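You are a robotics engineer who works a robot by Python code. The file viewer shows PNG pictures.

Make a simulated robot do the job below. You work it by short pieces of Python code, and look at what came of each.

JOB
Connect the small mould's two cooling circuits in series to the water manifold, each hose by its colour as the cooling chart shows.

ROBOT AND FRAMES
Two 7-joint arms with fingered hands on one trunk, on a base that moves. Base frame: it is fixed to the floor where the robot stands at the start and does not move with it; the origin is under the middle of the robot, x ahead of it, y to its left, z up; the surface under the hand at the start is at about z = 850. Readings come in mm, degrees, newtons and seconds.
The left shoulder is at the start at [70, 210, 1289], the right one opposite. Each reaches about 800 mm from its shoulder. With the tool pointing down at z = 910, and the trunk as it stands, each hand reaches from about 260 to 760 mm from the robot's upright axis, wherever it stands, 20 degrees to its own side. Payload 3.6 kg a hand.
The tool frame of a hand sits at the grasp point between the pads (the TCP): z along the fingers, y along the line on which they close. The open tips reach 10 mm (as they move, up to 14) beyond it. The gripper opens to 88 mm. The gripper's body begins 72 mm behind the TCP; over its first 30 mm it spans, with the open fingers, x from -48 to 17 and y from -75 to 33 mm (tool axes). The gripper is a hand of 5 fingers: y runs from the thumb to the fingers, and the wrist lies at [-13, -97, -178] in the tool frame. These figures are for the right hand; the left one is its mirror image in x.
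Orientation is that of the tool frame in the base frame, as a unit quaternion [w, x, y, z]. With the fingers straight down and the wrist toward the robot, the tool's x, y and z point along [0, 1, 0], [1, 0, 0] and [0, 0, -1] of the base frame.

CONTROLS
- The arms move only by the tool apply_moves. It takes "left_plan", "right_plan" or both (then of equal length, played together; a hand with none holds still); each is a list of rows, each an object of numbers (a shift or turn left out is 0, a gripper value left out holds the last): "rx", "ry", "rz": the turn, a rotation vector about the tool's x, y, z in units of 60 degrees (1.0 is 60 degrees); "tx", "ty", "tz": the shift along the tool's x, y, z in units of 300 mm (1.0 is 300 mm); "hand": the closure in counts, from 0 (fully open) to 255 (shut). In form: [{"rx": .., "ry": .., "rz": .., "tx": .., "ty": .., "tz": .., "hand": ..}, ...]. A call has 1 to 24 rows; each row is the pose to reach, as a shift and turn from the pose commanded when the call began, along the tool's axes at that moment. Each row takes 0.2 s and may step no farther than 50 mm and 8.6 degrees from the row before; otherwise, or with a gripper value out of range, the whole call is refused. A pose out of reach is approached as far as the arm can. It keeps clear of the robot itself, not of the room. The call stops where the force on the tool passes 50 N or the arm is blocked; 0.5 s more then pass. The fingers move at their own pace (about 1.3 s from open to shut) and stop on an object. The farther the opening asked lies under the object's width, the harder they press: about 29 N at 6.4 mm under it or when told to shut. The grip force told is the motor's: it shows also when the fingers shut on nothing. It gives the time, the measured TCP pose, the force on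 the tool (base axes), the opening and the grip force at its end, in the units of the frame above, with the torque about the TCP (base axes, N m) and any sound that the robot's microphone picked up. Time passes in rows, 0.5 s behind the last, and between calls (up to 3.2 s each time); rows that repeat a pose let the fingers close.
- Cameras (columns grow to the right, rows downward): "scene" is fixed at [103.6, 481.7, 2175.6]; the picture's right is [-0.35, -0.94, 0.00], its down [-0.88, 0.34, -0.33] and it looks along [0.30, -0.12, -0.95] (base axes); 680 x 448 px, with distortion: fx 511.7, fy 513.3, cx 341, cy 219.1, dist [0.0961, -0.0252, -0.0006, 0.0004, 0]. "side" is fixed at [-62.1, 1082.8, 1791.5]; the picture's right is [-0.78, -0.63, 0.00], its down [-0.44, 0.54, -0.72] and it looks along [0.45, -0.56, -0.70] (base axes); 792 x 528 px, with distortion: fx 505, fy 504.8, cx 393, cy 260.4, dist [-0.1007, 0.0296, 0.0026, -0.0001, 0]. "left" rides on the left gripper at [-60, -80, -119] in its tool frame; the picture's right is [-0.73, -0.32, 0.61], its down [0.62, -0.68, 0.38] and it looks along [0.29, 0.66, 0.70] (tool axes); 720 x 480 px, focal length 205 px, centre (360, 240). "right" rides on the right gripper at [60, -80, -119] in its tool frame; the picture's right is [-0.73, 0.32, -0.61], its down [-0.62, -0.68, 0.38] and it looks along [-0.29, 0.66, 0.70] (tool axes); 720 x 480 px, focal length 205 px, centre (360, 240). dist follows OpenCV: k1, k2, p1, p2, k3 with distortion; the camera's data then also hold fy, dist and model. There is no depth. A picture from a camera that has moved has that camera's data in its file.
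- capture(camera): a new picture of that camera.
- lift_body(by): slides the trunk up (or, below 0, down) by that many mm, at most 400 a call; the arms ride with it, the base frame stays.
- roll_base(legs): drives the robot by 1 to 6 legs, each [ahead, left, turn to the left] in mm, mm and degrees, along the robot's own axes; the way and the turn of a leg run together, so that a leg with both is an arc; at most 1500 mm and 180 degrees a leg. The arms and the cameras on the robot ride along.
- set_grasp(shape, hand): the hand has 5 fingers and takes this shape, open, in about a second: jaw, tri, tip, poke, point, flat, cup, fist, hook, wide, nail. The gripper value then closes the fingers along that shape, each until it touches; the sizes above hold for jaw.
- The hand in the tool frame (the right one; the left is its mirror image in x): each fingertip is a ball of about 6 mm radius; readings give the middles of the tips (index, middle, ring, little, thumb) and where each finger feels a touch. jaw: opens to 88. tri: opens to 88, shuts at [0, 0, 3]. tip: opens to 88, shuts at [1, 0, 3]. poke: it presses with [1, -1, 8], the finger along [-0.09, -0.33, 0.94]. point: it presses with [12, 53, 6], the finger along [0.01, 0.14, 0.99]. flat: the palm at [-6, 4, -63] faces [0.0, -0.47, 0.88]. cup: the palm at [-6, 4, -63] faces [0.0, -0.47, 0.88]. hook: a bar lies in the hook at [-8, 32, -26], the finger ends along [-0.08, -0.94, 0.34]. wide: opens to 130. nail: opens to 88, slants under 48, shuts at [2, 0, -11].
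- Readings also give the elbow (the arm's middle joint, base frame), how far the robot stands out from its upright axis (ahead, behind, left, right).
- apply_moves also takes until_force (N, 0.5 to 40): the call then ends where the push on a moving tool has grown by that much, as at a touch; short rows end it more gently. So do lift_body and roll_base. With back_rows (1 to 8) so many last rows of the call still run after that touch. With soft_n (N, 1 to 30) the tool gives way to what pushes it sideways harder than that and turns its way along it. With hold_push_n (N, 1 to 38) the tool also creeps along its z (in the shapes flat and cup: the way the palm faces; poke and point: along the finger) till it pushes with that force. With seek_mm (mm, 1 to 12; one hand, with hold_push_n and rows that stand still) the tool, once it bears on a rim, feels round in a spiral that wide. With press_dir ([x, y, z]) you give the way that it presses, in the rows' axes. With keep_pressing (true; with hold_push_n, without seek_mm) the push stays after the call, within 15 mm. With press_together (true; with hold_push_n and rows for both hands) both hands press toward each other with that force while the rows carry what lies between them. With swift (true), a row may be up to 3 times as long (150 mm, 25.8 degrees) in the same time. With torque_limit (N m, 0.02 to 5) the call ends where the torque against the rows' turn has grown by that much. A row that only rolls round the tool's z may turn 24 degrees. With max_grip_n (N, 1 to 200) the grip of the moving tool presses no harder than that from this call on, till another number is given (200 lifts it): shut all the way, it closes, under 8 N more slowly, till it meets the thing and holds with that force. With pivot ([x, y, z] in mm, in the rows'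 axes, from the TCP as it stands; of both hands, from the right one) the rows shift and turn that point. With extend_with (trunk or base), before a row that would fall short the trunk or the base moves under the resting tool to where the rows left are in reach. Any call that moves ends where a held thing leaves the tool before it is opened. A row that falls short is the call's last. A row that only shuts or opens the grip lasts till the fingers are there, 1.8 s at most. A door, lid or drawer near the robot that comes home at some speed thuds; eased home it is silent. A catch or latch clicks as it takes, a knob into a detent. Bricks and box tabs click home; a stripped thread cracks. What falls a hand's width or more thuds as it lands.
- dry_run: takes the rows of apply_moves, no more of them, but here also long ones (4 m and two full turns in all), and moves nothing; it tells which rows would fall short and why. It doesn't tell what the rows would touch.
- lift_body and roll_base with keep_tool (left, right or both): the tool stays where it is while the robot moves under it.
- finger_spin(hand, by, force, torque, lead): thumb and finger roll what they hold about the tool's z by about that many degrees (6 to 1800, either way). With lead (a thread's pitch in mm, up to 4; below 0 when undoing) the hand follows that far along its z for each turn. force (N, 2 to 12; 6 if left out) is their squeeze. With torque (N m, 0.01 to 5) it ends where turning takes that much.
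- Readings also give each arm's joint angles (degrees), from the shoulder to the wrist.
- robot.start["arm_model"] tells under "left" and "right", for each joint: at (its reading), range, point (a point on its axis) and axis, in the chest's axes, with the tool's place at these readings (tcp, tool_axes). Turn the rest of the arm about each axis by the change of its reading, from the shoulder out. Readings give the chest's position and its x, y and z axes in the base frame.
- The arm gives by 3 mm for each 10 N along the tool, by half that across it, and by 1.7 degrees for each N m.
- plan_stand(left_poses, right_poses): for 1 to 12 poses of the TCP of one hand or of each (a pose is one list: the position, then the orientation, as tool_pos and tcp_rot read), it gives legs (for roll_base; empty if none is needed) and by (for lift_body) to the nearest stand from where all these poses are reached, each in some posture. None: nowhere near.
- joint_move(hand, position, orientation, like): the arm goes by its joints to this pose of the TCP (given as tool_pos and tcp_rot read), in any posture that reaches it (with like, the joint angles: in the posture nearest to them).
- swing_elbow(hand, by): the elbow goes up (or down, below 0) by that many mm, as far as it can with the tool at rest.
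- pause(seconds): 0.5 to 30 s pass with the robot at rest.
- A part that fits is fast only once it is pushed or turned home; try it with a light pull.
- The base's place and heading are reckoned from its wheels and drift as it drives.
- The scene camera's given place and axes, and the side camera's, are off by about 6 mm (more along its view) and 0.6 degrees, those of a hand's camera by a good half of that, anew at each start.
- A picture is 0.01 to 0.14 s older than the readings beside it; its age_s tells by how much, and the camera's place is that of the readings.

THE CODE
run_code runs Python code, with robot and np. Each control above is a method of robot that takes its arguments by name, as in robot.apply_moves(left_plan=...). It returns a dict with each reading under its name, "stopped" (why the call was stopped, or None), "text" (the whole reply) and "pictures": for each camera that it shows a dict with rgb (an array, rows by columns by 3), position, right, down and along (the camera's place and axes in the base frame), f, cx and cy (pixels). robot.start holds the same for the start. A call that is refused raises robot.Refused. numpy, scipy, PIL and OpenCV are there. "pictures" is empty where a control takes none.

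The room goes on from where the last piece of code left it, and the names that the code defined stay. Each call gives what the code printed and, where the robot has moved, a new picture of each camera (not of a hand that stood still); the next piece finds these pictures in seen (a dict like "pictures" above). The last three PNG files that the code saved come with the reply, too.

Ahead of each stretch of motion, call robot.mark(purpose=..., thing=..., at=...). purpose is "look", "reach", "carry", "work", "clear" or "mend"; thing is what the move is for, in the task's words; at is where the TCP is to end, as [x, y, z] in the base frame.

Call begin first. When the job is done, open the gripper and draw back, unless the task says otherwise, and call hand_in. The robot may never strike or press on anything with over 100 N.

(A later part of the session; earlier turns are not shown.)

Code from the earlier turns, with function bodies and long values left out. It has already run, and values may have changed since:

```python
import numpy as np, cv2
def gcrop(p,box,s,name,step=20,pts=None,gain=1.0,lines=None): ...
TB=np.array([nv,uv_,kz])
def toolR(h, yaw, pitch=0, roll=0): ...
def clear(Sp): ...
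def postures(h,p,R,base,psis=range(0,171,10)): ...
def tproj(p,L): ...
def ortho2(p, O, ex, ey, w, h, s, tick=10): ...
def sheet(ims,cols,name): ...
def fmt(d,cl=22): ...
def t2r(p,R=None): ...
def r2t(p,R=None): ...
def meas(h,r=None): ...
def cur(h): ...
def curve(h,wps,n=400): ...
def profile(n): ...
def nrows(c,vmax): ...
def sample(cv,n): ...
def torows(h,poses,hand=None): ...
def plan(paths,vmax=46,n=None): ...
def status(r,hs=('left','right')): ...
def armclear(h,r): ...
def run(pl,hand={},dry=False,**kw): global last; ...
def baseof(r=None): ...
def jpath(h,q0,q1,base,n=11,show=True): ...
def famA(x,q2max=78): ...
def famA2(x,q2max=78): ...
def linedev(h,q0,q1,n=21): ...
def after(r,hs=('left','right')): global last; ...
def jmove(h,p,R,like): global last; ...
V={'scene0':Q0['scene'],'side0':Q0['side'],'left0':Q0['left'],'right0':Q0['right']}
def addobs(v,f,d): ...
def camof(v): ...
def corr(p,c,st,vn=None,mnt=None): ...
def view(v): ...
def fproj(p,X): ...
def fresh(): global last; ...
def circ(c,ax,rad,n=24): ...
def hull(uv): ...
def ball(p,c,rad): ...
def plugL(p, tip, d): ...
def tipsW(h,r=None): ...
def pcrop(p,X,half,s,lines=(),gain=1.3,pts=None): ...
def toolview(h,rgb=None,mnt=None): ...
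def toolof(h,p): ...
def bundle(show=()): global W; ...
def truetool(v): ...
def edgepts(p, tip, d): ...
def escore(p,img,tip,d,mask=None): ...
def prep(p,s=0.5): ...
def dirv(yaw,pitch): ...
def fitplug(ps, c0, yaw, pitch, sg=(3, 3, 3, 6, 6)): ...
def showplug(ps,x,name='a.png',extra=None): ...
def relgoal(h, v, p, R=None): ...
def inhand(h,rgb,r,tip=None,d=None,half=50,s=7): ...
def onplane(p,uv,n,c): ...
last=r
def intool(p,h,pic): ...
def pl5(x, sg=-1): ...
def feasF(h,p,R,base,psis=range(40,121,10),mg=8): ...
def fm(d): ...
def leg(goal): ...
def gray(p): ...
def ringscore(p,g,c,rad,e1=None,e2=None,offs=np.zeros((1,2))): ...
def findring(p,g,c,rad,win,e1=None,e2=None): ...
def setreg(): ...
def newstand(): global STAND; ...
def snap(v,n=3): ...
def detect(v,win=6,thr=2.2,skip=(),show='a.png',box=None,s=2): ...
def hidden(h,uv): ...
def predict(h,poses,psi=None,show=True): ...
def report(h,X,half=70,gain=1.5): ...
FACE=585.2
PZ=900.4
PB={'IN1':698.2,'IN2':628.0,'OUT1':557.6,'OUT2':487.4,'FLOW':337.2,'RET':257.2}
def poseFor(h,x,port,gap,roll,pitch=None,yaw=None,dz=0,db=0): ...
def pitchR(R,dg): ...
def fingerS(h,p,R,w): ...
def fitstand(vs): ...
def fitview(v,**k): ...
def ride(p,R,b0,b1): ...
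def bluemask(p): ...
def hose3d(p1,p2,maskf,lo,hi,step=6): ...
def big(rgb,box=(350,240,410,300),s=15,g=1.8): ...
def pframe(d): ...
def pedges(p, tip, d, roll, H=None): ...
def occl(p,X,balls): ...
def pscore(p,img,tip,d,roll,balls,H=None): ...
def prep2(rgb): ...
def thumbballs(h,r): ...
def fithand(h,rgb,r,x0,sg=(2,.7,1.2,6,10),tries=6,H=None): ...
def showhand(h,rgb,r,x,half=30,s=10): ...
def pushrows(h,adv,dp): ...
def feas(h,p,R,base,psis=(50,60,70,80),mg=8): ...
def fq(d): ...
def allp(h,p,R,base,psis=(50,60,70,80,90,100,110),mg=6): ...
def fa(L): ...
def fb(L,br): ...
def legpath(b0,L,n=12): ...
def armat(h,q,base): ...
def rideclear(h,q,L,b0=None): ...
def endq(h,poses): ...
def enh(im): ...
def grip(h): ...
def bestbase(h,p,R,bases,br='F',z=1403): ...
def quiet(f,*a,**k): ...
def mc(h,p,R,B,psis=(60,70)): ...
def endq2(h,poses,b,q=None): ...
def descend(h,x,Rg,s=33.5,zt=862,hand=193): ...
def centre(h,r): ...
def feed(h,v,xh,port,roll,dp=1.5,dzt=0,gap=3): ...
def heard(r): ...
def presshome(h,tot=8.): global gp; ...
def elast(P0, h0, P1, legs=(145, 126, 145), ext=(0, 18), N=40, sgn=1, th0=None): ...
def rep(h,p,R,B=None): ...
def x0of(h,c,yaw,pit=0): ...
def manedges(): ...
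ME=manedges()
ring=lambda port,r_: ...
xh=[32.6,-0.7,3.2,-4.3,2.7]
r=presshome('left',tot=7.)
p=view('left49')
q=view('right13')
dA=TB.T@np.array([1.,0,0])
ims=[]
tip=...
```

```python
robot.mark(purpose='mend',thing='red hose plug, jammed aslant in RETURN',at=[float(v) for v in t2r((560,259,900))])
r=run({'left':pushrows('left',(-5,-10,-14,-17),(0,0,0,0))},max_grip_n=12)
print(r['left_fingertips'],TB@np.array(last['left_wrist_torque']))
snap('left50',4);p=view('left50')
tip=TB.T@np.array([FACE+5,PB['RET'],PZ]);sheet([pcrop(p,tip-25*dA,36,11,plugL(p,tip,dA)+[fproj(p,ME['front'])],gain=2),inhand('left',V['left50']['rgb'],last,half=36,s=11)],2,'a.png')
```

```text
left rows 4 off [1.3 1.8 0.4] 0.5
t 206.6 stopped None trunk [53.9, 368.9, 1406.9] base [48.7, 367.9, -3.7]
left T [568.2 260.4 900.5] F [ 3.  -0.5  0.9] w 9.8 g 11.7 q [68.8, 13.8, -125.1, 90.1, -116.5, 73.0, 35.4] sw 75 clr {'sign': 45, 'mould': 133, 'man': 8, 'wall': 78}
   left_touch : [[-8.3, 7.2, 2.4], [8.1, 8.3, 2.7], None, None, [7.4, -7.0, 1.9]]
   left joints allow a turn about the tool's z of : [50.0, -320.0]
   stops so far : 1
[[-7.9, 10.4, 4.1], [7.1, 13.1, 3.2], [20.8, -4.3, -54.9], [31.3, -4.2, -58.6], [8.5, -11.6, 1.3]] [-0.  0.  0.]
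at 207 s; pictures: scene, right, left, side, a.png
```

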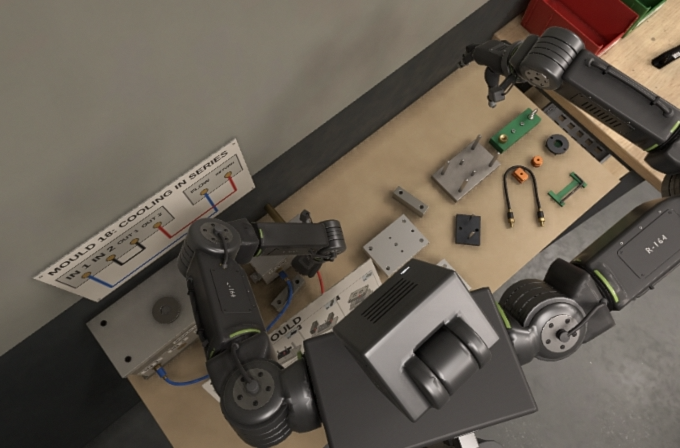

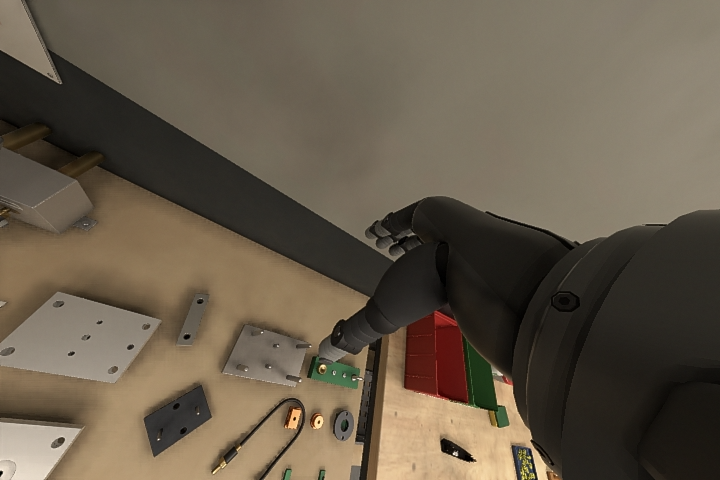

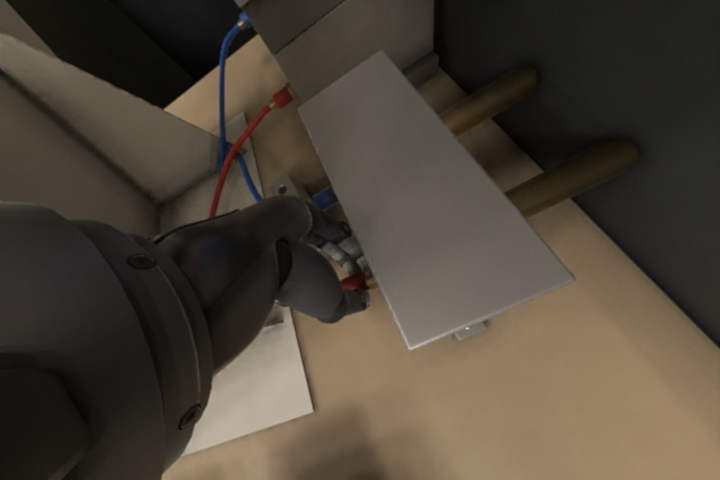

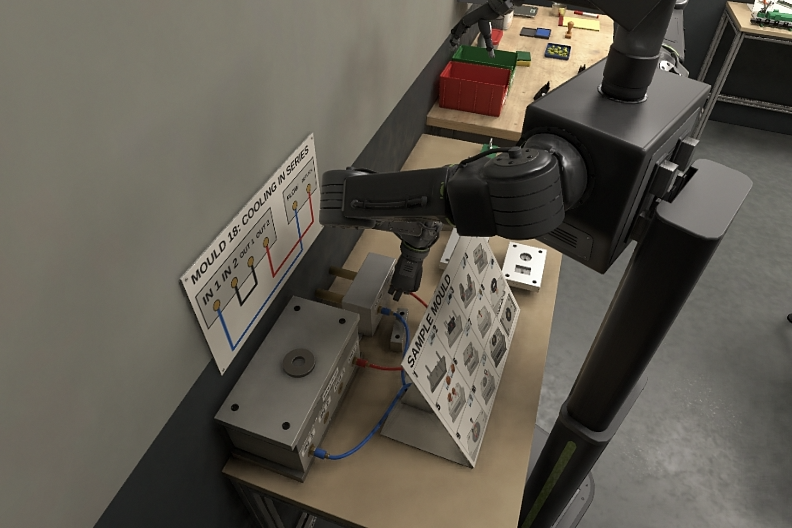

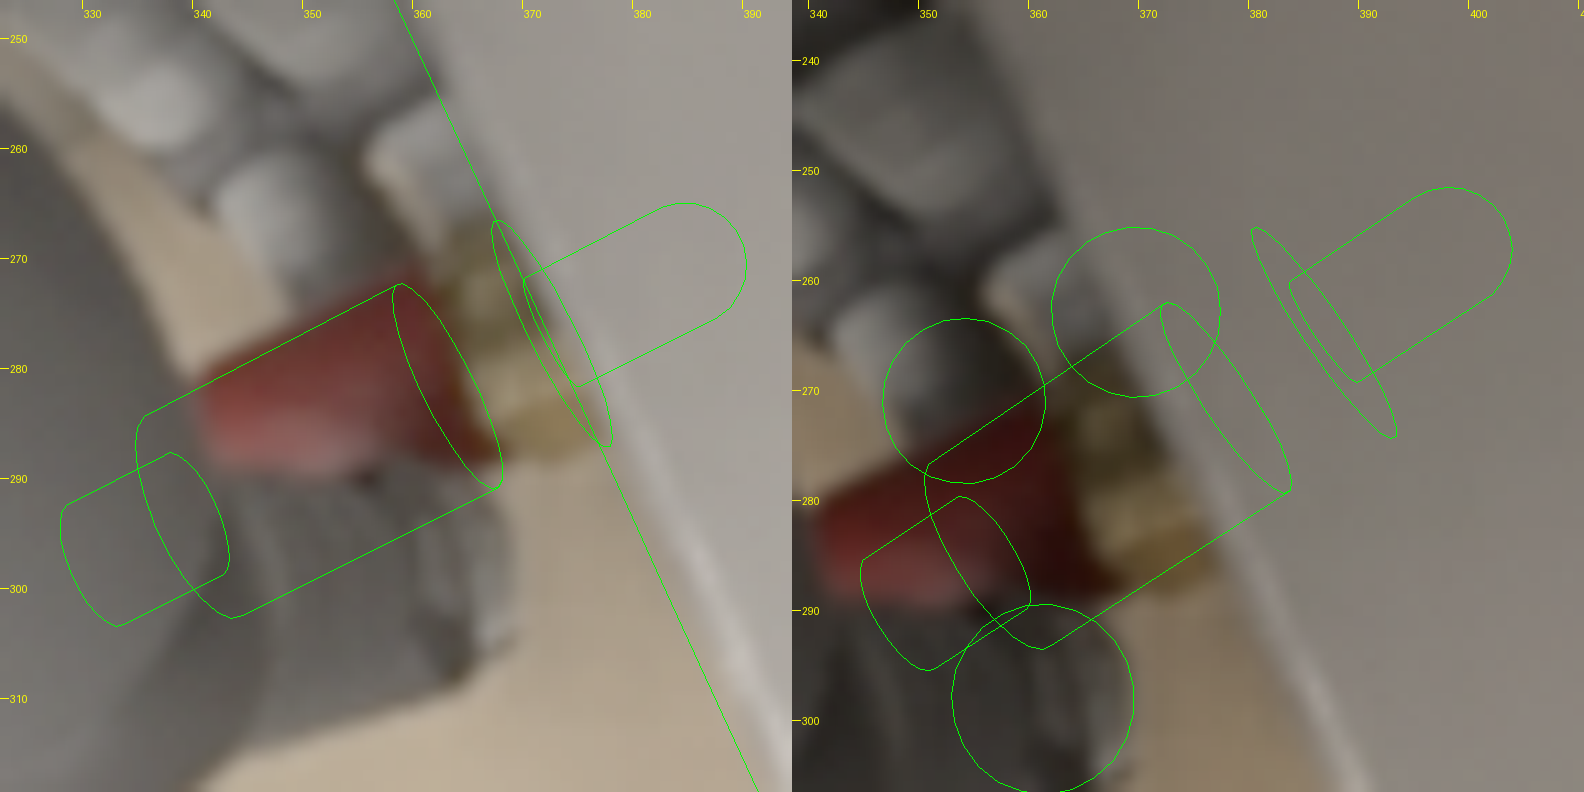

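```python
pc,Rc=cur('left');pm,Rm=r2t(*meas('left',last))
r=run({'left':[(pc+[2,0,0],Rc)]},hand={'left':194})
Rn=toolR('left',2,9,20);gT=np.array([FACE+6.8-33.5,PB['RET']+.4,PZ])-Rn@np.array([0,-1.0,2.6]);print(gT)
pm,Rm=r2t(*meas('left',last));print('off',cur('left')[0]-pm)
r=run(plan({'left':[(gT+[0,0,0],Rn)]},vmax=8))
print(r['left_fingertips'])
snap('left51',4);p=view('left51');rgb=V['left51']['rgb']
x0=x0of('left',(FACE+6.8-32,PB['RET'],PZ),0);print(x0)
x=fithand('left',rgb,last,x0,sg=(3,2,2,6,6),tries=6)
tip=TB.T@np.array([FACE+7,PB['RET'],PZ]);sheet([pcrop(p,tip-25*dA,36,11,plugL(p,tip,dA)+[fproj(p,ME['front'])],gain=2),showhand('left',rgb,last,x,half=36,s=11)],2,'a.png')
gcrop(p,(280,40,640,400),3,'b.png',gain=1.5,lines=[fproj(p,X) for X in ME.values()])
```

```text
left rows 1 off [-1.1  1.9 -0.1] 0.5
t 207.5 stopped None trunk [53.7, 368.0, 1406.7] base [48.4, 367.8, -3.7]
left T [567.9 260.5 900. ] F [-0.2  0.2  0.7] w 14.8 g 0.1 q [68.7, 13.8, -125.1, 89.9, -116.4, 72.9, 35.0] sw 75 clr {'sign': 45, 'mould': 133, 'man': 9, 'wall': 79}
   left joints allow a turn about the tool's z of : [50.0, -320.0]
   stops so far : 1
[558.  259.4 902.5]
off [ 1.1 -1.9  0.1]
left rows 5 off [-0.8  0.1 -1.8] 0.45
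t 208.9 stopped None trunk [53.8, 368.3, 1406.7] base [48.6, 367.8, -3.7]
left T [557.3 259.5 900.7] F [ 0.6 -1.4  0.3] w 20.9 g 0.1 q [69.1, 14.6, -124.8, 91.7, -115.1, 72.3, 32.1] sw 75 clr {'sign': 42, 'mould': 135, 'man': 19, 'wall': 77}
   left joints allow a turn about the tool's z of : [60.0, -320.0]
   stops so far : 1
[[-7.0, 16.7, 4.7], [7.0, 16.2, 4.8], [21.3, -6.1, -45.7], [29.9, -6.8, -52.6], [0.0, -16.9, 2.3]]
[34.5 -2.1  1.1 -2.1  9.9]
   [33.6, -2.3, 1.5, -0.1, 14.7] 30 382.4 tip [-32.5  -2.3  10. ]
   [34.0, -2.9, 0.6, -0.3, 14.1] 30 381.0 tip [-33.   -3.    8.8]
   [33.9, -2.0, 1.3, -0.2, 12.0] 11 366.7 tip [-33.2  -2.1   8.3]
at 209 s; pictures: scene, left, side, a.png, b.png
```

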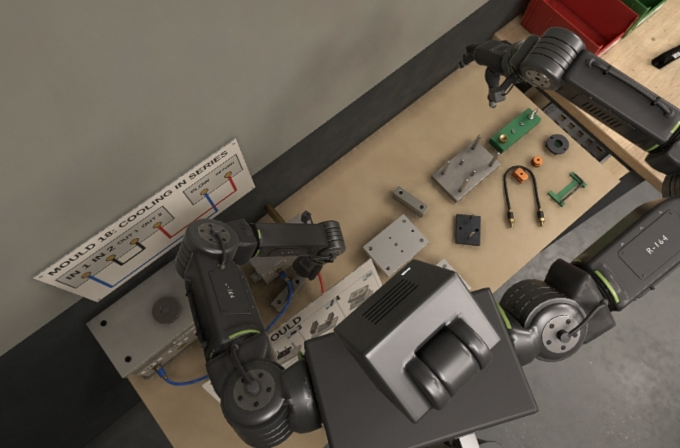

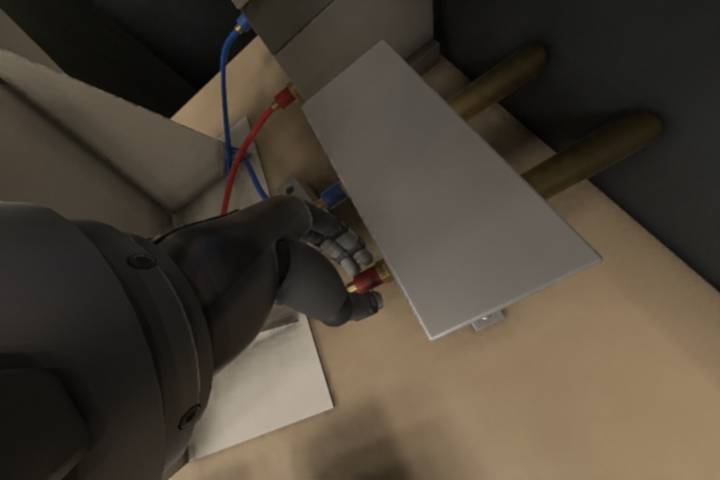

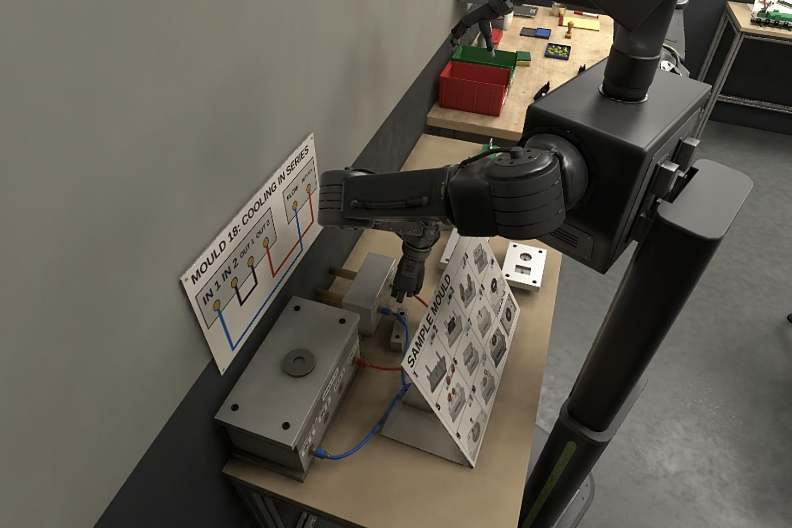

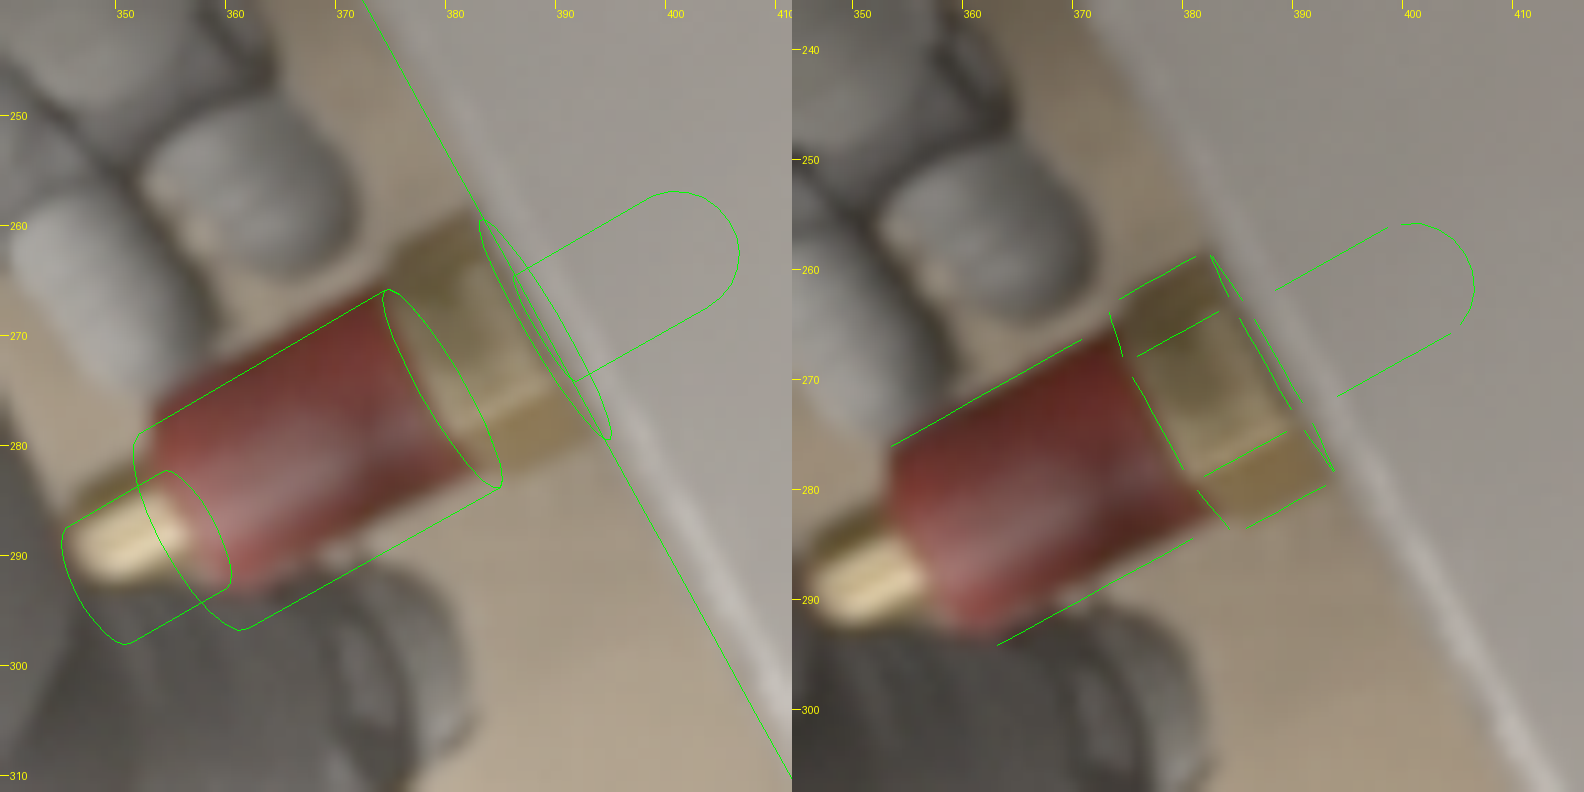

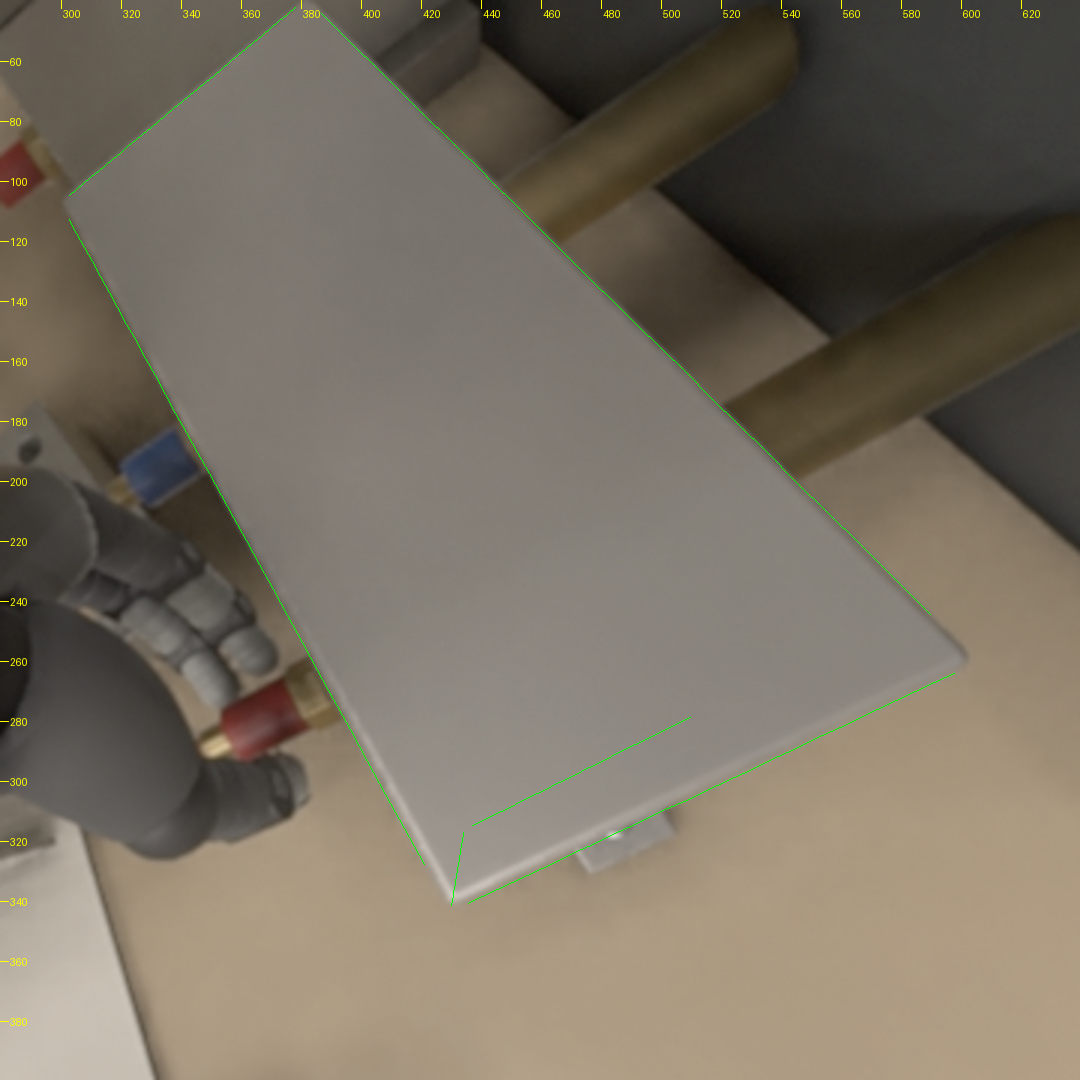

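```python
import inspect
h='left'
v=snap('left52');rgb=V['left52']['rgb']
x=fithand(h,rgb,last,[33.8,-2.2,1.4,0,9],sg=(2,1,1.2,4,5),tries=4)
print(x, last['left_fingertips'], r2t(*meas(h,last))[0], cur(h)[0], last['left_contact_force'])
showhand(h,rgb,last,x).save('/tmp/a.png') if hasattr(showhand(h,rgb,last,x),'save') else None
from PIL import Image
Image.fromarray(rgb).resize((1440,960)).save('/tmp/b.png')
```

```text
   [33.7, -2.4, 1.4, -0.1, 14.1] 30 382.1 tip [-32.6  -2.4   9.6]
   [33.6, -2.1, 1.6, -0.2, 14.2] 31 382.0 tip [-32.5  -2.2   9.9]
   [33.7, -2.6, 1.1, 1.4, 13.4] 10 365.4 tip [-32.8  -1.8   8.9]
[33.7 -2.4  1.4 -0.1 14.1 30.4] [[-7.0, 16.7, 4.7], [7.0, 16.2, 4.8], [21.3, -6.1, -45.7], [29.9, -6.8, -52.6], [0.0, -16.9, 2.3]] [557.3 259.5 900.7] [558.  259.4 902.5] [1.0, -1.1, 0.3]
at 209 s; pictures: a.png, b.png
```

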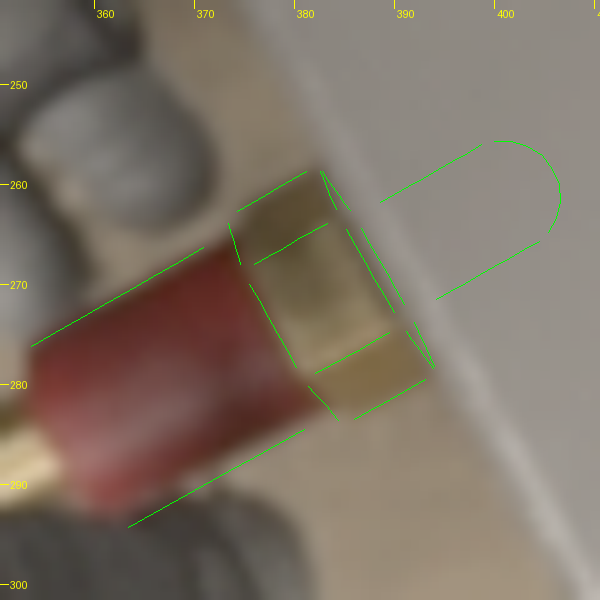

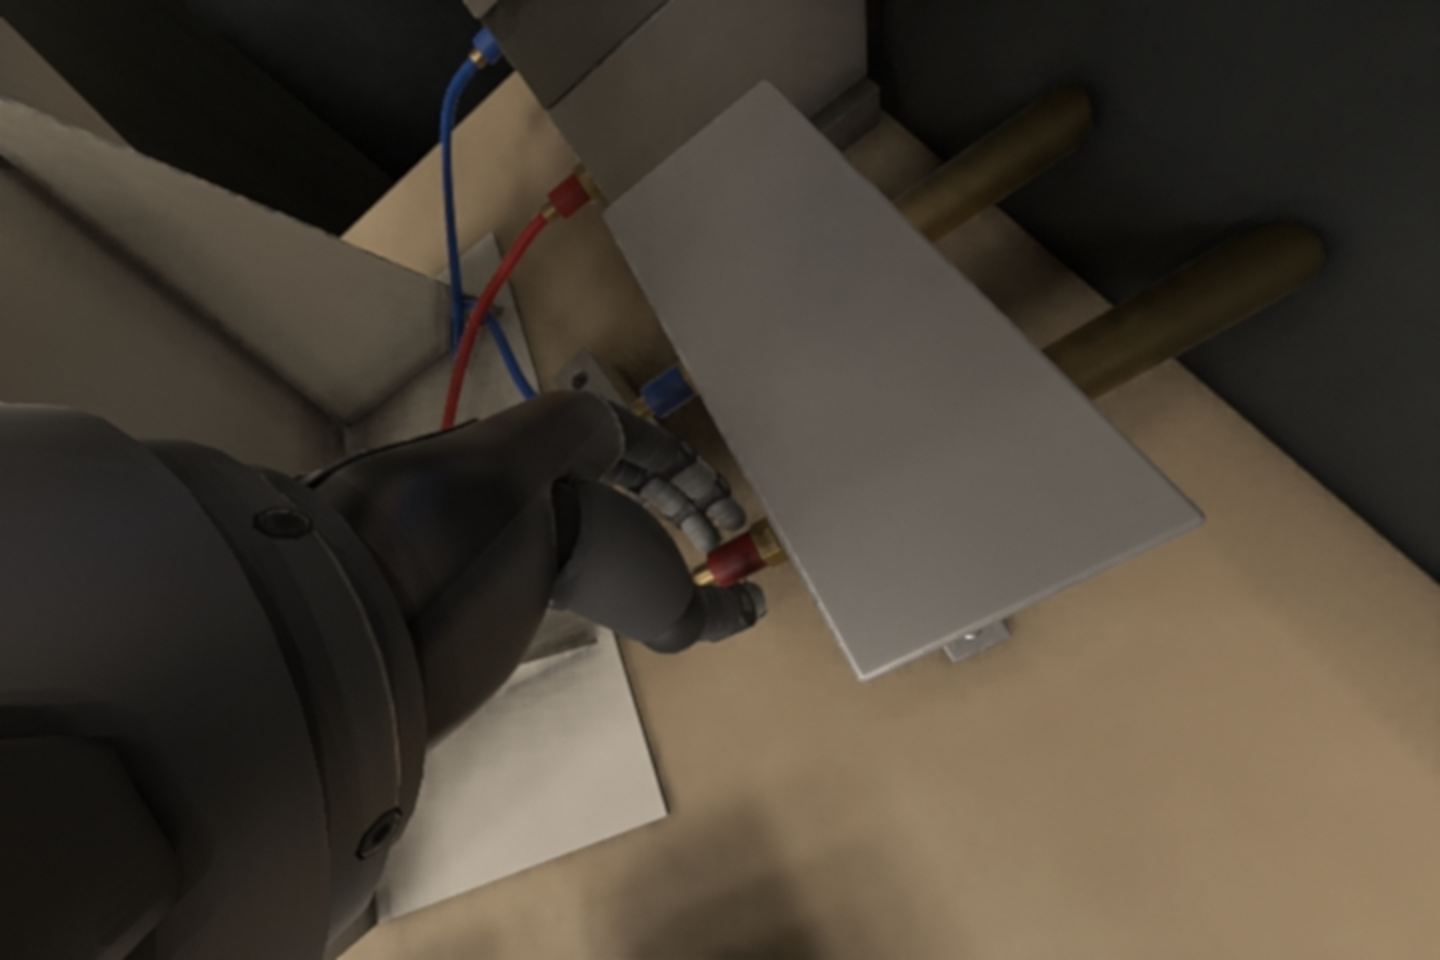

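```python
pm,Rm=r2t(*meas(h,last));tip,d=pl5(x);print('dir',Rm@d,'tip',pm+Rm@tip,'sleeve',pm+Rm@(tip-33.7*d))
pc,Rc=cur(h)
robot.mark(purpose='mend',thing='red hose plug in RETURN',at=list(t2r(pc,Rc)[0]))
r=run({h:[(pc+[0,-.5,.6],Rc)]*3},hand={h:255},max_grip_n=9)
print(centre(h,r),r['left_fingertips'])
v=snap('left53');rgb=V['left53']['rgb']
x=fithand(h,rgb,last,[33.8,-1.8,2,0,11],sg=(2,1,1.2,4,5),tries=4)
pm,Rm=r2t(*meas(h,last));tip,d=pl5(x);print('dir',Rm@d,'tip',pm+Rm@tip,'sleeve',pm+Rm@(tip-33.7*d))
showhand(h,rgb,last,x).save('/tmp/a.png')
```

```text
dir [ 1.   0.  -0.1] tip [591.2 257.1 897.5] sleeve [557.6 256.8 900.2]
left rows 3 off [-1.1  0.  -0.8] 0.6
t 210.4 stopped None trunk [53.8, 368.3, 1406.7] base [48.5, 367.8, -3.7]
left T [557.  259.  902.3] F [-0.4 -0.1 -0.5] w 13.3 g 9.3 q [69.1, 14.6, -124.8, 91.7, -114.9, 72.3, 32.1] sw 75 clr {'sign': 43, 'mould': 135, 'man': 19, 'wall': 77}
   left_mean force : [-0.7, 0.68, -0.02]
   left_touch : [[-8.0, 7.4, 2.3], [6.1, 6.9, 3.1], None, None, [0.0, -9.6, 1.7]]
   right_mean force : [0.34, 0.21, -0.24]
   left joints allow a turn about the tool's z of : [60.0, -320.0]
   stops so far : 1
mid of tips [ 0.2 -1.2  2.5] mid of touches [-0.5 -1.2  2.2]
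[-0.2 -1.2  2.4] [[-7.6, 10.6, 3.0], [6.8, 10.8, 2.6], [21.0, -6.0, -50.7], [30.9, -6.6, -56.5], [0.7, -13.1, 2.2]]
   [34.6, -2.4, 2.3, 0.5, 12.6] 30 373.4 tip [-33.8  -2.1   9.8]
   [34.4, -2.1, 2.7, 0.6, 13.2] 30 372.2 tip [-33.5  -1.7  10.5]
   [34.7, -2.4, 2.0, 1.4, 11.7] 9 344.2 tip [-34.   -1.6   9. ]
dir [ 1.   0.  -0.1] tip [592.  257.  898.8] sleeve [558.4 256.  900.9]
at 210 s; pictures: scene, left, side, a.png
```

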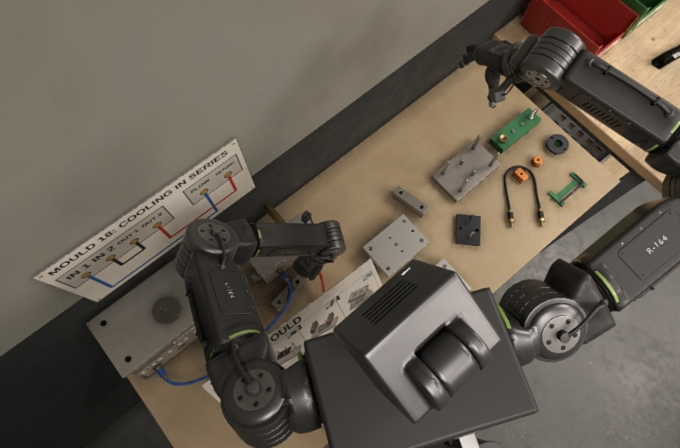

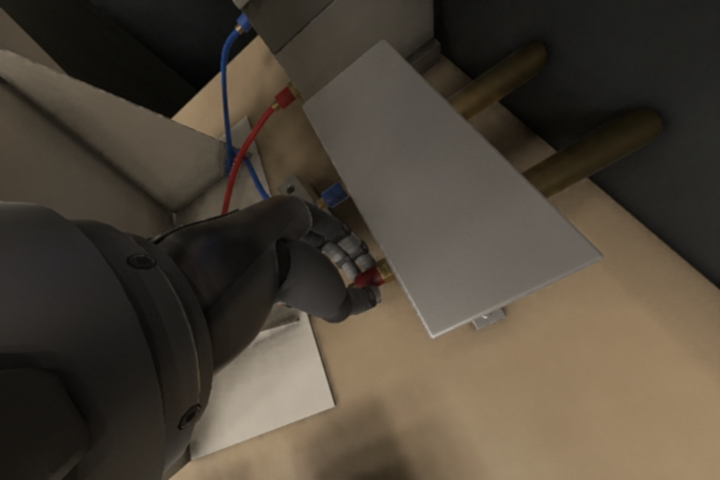

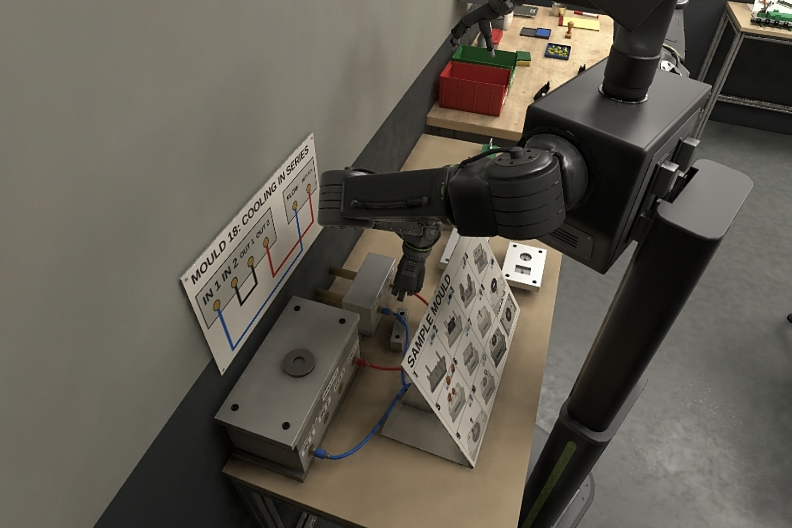

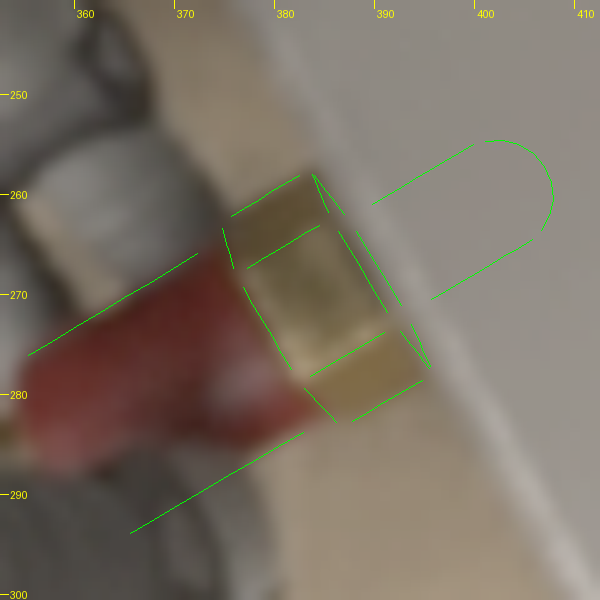

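```python
gp=np.array([0,-1.2,2.5])
pc,Rc=cur(h)
robot.mark(purpose='work',thing='red hose plug in RETURN',at=list(t2r(pc+[8,0,0],Rc)[0]))
a0=r2t(*meas(h,last))[0][0]
r=run({h:pushrows(h,(2.5,5,7.5,10),(0,0,0,0))},max_grip_n=18)
print(centre(h,r),r['left_fingertips'],heard(r))
v=snap('left54');rgb=V['left54']['rgb']
x=fithand(h,rgb,last,[33.8,-1.8,2,0,9],sg=(2,1,1.2,4,5),tries=4)
pm,Rm=r2t(*meas(h,last));tip,d=pl5(x);print('dir',(Rm@d).round(3).tolist(),'tip',pm+Rm@tip,'sleeve',pm+Rm@(tip-33.7*d),'toolx',(-Rm[:,0]).round(3).tolist())
showhand(h,rgb,last,x).save('/tmp/a.png')
```

```text
left rows 4 off [-6.6  0.7 -2.5] 0.61
t 211.6 stopped None trunk [50.1, 369.2, 1406.9] base [48.4, 367.8, -3.7]
left T [561.4 259.7 900.6] F [-11.9   1.9   0.2] w 10.8 g 18.1 q [69.2, 14.8, -124.5, 90.3, -114.1, 71.8, 30.2] sw 74 clr {'sign': 48, 'mould': 134, 'man': 15, 'wall': 80}
   left_touch : [[-4.9, 7.5, 3.0], [8.8, 7.6, 3.3], None, None, [2.3, -8.7, 1.8]]
   left joints allow a turn about the tool's z of : [70.0, -320.0]
   stops so far : 1
mid of tips [ 2.3 -0.4  2.5] mid of touches [ 2.1 -0.6  2.5]
[ 2.2 -0.5  2.5] [[-5.3, 10.3, 3.5], [8.0, 11.3, 3.3], [20.8, -4.4, -54.0], [30.6, -5.1, -59.5], [3.3, -11.7, 1.7]] None
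   [28.5, -2.4, 2.2, 1.2, 10.3] 10 262.8 tip [-28.   -1.8   7.3]
   [28.1, -2.2, 2.2, 3.0, 13.6] 10 258.6 tip [-27.2  -0.7   8.8]
   [28.2, -2.4, 2.3, 0.0, 13.4] 51 251.5 tip [-27.4  -2.4   8.8]
dir [0.998, 0.052, -0.033] tip [590.3 258.2 898.4] sleeve [556.6 256.5 899.5] toolx [0.986, 0.093, 0.142]
at 212 s; pictures: scene, left, side, a.png
```

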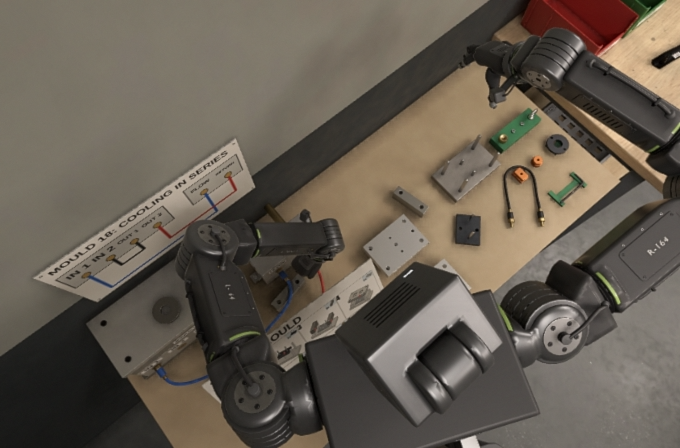

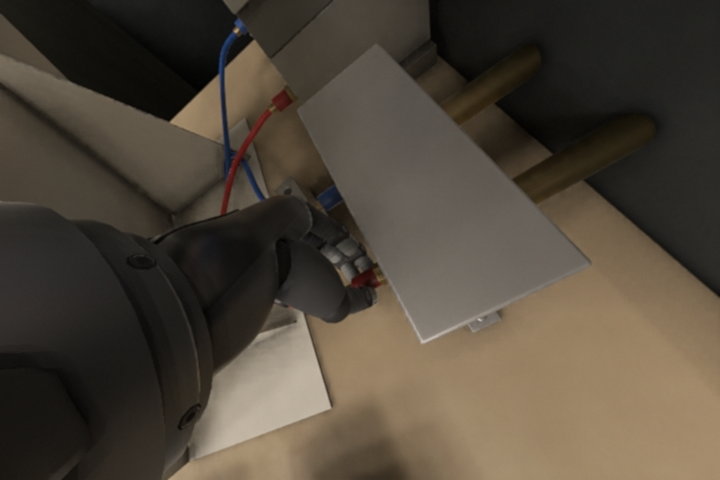

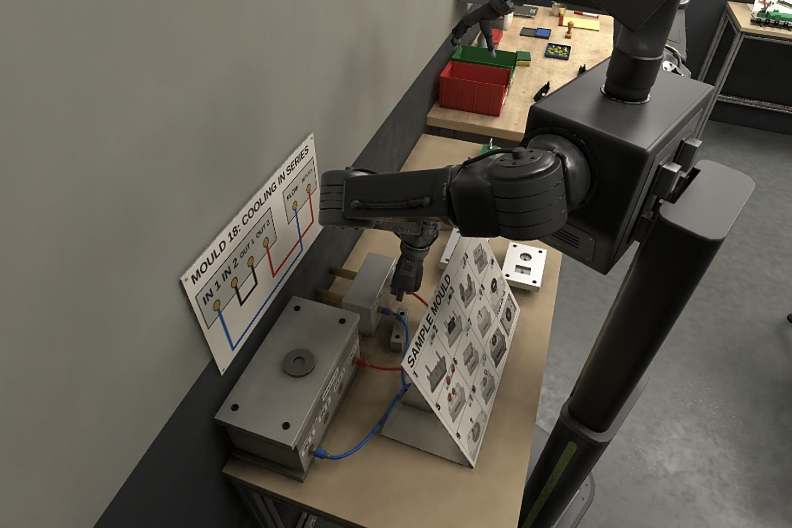

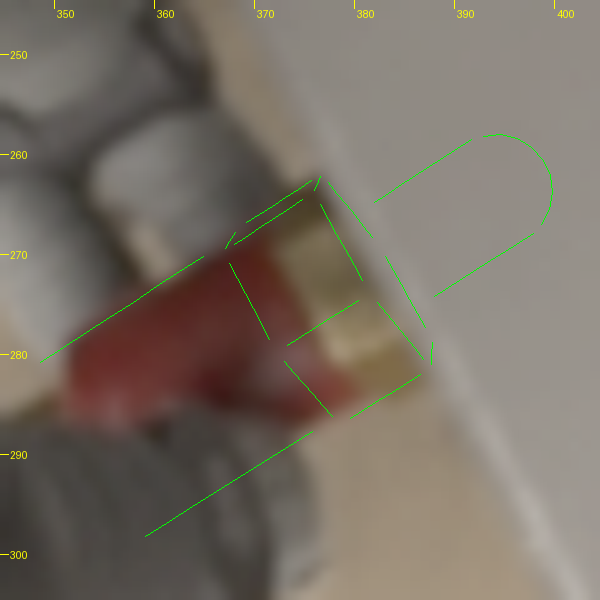

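```python
r=run({h:pushrows(h,(2,4,6,8,10),(0,0,0,0,0))},max_grip_n=24)
print(centre(h,r),r['left_fingertips'],heard(r))
v=snap('left55');rgb=V['left55']['rgb']
x=fithand(h,rgb,last,[30,-1.8,2,0,9],sg=(2,1,1.2,4,5),tries=4)
pm,Rm=r2t(*meas(h,last));tip,d=pl5(x);print('dir',(Rm@d).round(3).tolist(),'tip',pm+Rm@tip,'sleeve',pm+Rm@(tip-33.7*d),'toolx',(-Rm[:,0]).round(3).tolist())
showhand(h,rgb,last,x,half=40,s=8).save('/tmp/a.png')
```

```text
left rows 5 off [-9.8  1.4 -1.4] 0.77
t 213.1 stopped None trunk [48.5, 367.3, 1406.3] base [48.5, 367.8, -3.7]
left T [568.2 260.4 901.7] F [-19.    2.7   0.5] w 6.9 g 23.9 q [69.3, 15.3, -124.2, 89.3, -113.4, 71.4, 28.6] sw 74 clr {'sign': 55, 'mould': 132, 'man': 8, 'wall': 80}
   left_touch : [[-11.1, 5.8, 2.4], [4.0, 7.2, 3.3], None, None, [6.8, -8.1, 0.6]]
   left joints allow a turn about the tool's z of : [80.0, -320.0]
   stops so far : 1
mid of tips [ 1.7 -0.3  2.1] mid of touches [ 1.6 -0.8  1.7]
[ 1.7 -0.5  1.9] [[-10.8, 9.2, 3.2], [3.8, 11.5, 3.0], [22.7, -3.4, -55.1], [30.6, -5.1, -59.5], [7.0, -10.9, 1.2]] None
   [26.5, -2.2, 1.9, -1.3, 11.2] 4 158.8 tip [-26.   -2.8   7.1]
   [26.2, -1.8, 2.5, -0.6, 11.8] 55 147.0 tip [-25.7  -2.1   7.8]
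   [26.2, -1.7, 2.4, 0.3, 12.1] 15 146.5 tip [-25.6  -1.6   7.9]
dir [0.999, 0.009, -0.039] tip [595.2 257.9 899.6] sleeve [561.5 257.6 900.9] toolx [0.986, 0.094, 0.137]
at 213 s; pictures: scene, left, side, a.png
```

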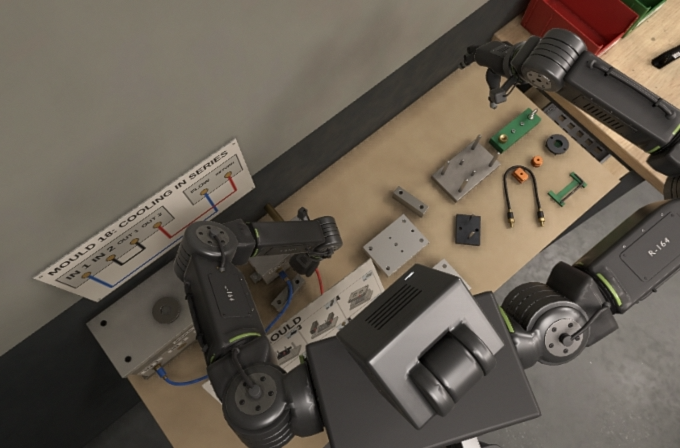

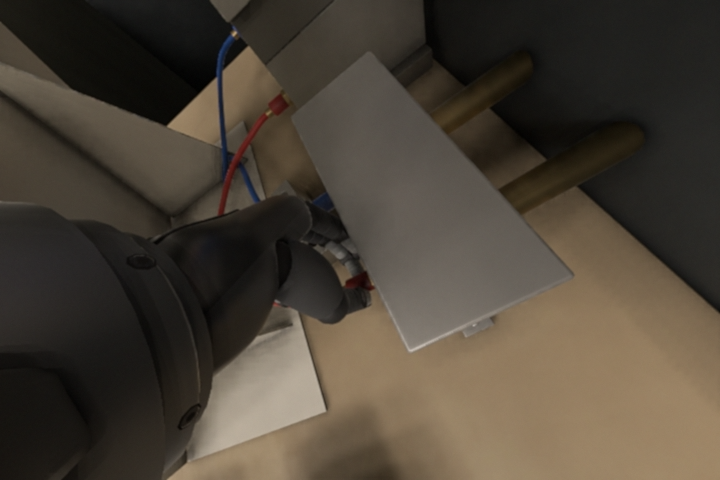

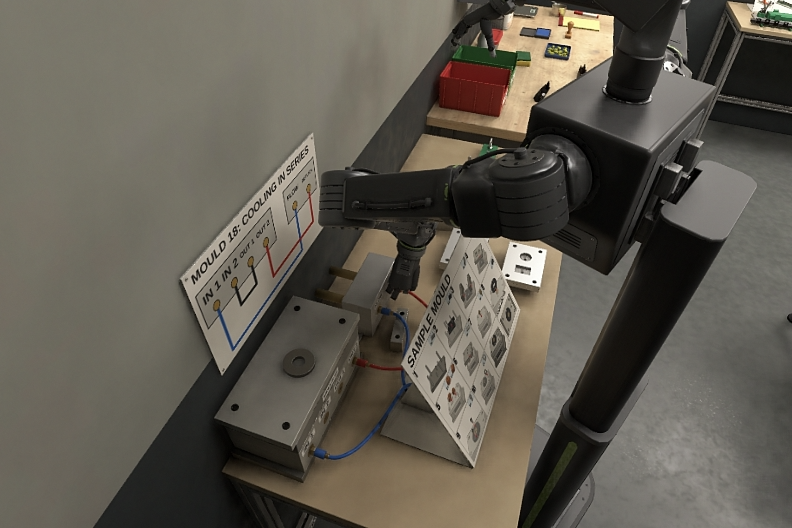

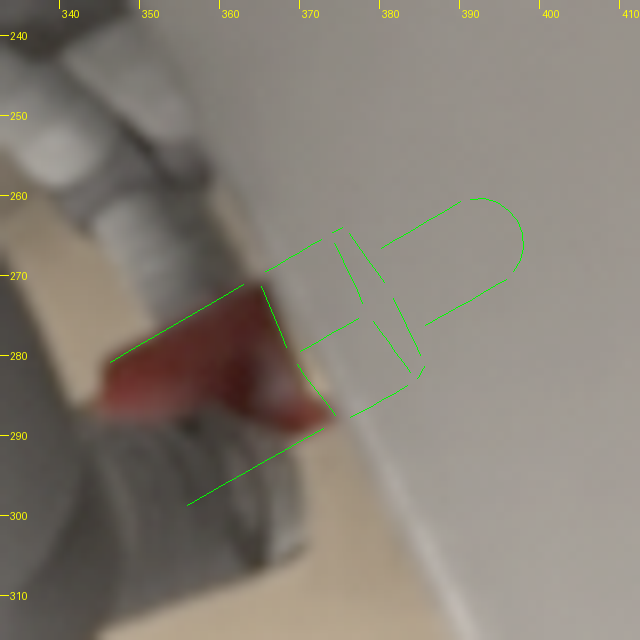

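```python
print([ (pm+Rm@np.array(f)).round(1).tolist() for f in r['left_fingertips']], r.get('left_contact_torque'), [k for k in r])
r=run({h:pushrows(h,(1.5,3,4),(0,0,0))},max_grip_n=25)
print(centre(h,r),r['left_fingertips'],heard(r))
v=snap('left56');rgb=V['left56']['rgb']
x=fithand(h,rgb,last,[26.5,-1.8,2,0,9],sg=(2,1,1.2,4,5),tries=4)
pm,Rm=r2t(*meas(h,last));tip,d=pl5(x);print('dir',(Rm@d).round(3).tolist(),'tip',pm+Rm@tip,'sleeve',pm+Rm@(tip-33.7*d),'toolx',(-Rm[:,0]).round(3).tolist())
print([ (pm+Rm@np.array(f)).round(1).tolist() for f in r['left_fingertips']])
showhand(h,rgb,last,x,half=40,s=8).save('/tmp/a.png')
```

```text
[[579.0, 269.0, 897.1], [564.5, 269.9, 894.5], [537.2, 273.0, 951.1], [528.7, 272.1, 954.6], [562.0, 249.1, 903.3]] None ['stopped', 'text', 'time', 'left_tool_pos', 'left_tcp_rot', 'left_contact_force', 'left_wrist_torque', 'left_width', 'left_grip_force', 'left_shape', 'left_fingertips', 'left_touch', 'left_joint angles', 'left_elbow', 'right_tool_pos', 'right_tcp_rot', 'right_contact_force', 'right_wrist_torque', 'right_width', 'right_grip_force', 'right_shape', 'right_fingertips', 'right_joint angles', 'right_elbow', "left joints allow a turn about the tool's z of", 'trunk travel left (down, up)', 'robot x, y, heading', 'stands out', 'chest position', 'chest axes', 'stops so far', 'pictures']
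left rows 3 off [-12.5   1.9  -1.5] 1.1
t 214.1 stopped None trunk [47.4, 367.2, 1406.6] base [48.4, 367.8, -3.7]
left T [569.6 260.9 901.6] F [-24.2   2.8   0.9] w 6.9 g 25.2 q [69.3, 15.4, -124.1, 88.9, -113.0, 71.3, 28.0] sw 74 clr {'sign': 57, 'mould': 131, 'man': 7, 'wall': 80}
   left_touch : [[-12.2, 6.6, 4.8], [5.0, 7.7, 3.3], None, None, [8.9, -7.9, 0.8]]
   left joints allow a turn about the tool's z of : [80.0, -320.0]
   stops so far : 1
mid of tips [ 3.  -0.7  1.6] mid of touches [ 2.7 -0.4  2.4]
[ 2.8 -0.5  2. ] [[-10.3, 7.9, 2.9], [3.8, 11.5, 3.0], [22.7, -3.4, -55.1], [30.6, -5.1, -59.5], [9.2, -11.1, 0.2]] None
   [24.7, -2.0, 2.0, -0.4, 11.2] 3 158.5 tip [-24.3  -2.2   6.8]
   [25.1, -2.3, 1.6, -0.7, 10.4] 60 156.5 tip [-24.6  -2.6   6.1]
   [24.7, -1.9, 1.9, 0.5, 12.0] 15 153.5 tip [-24.2  -1.7   7. ]
dir [0.999, 0.029, -0.044] tip [594.7 259.  899.3] sleeve [561.1 258.1 900.8] toolx [0.986, 0.1, 0.137]
[[579.8, 268.4, 897.7], [565.8, 270.3, 894.4], [538.4, 273.1, 951.0], [530.0, 272.2, 954.6], [561.1, 249.4, 903.9]]
at 214 s; pictures: scene, side, a.png
```

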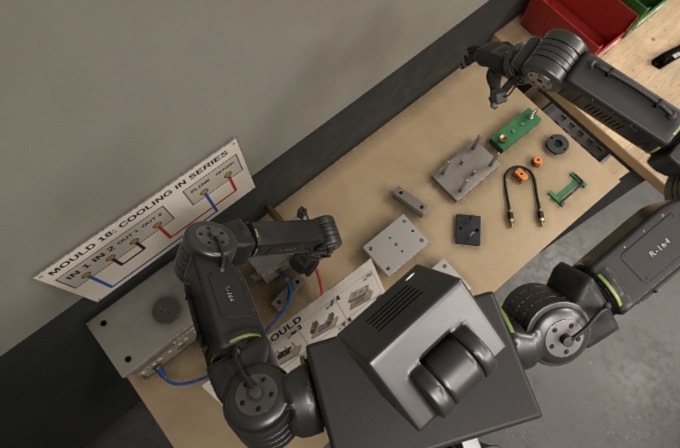

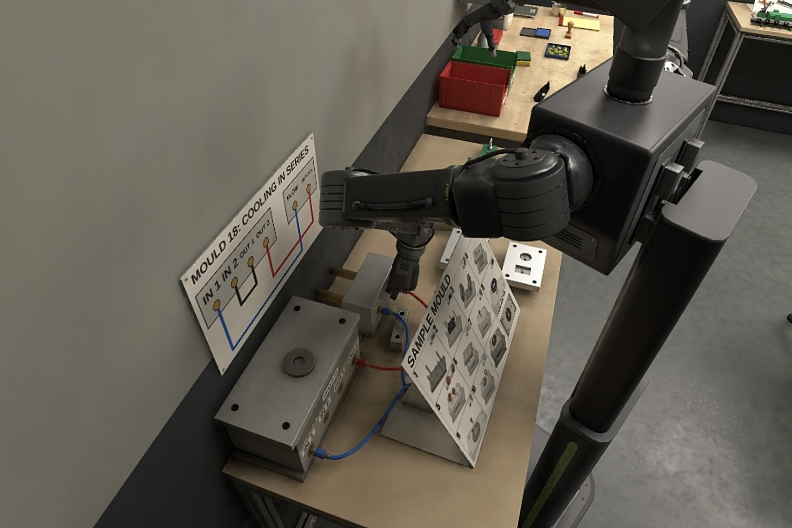

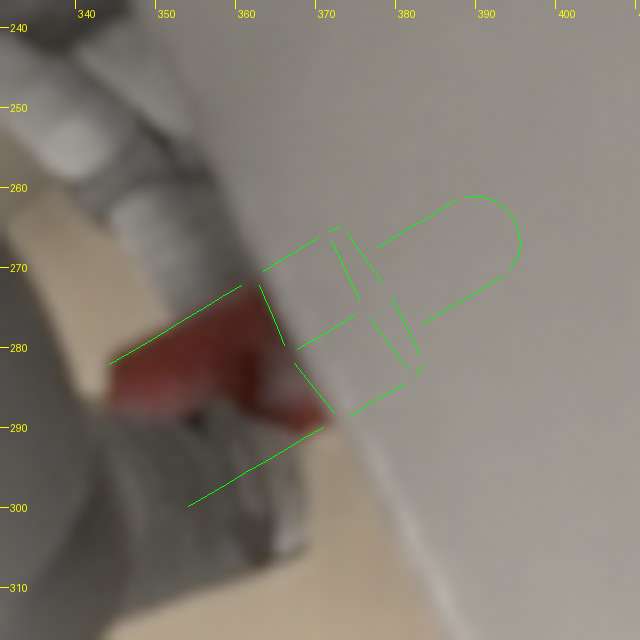

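```python
print(r['left_wrist_torque'])
Image.fromarray(rgb[200:360,280:440]).resize((960,960),Image.BICUBIC).save('/tmp/b.png')
```

```text
[-0.08, 0.14, 0.32]
at 214 s; pictures: b.png
```

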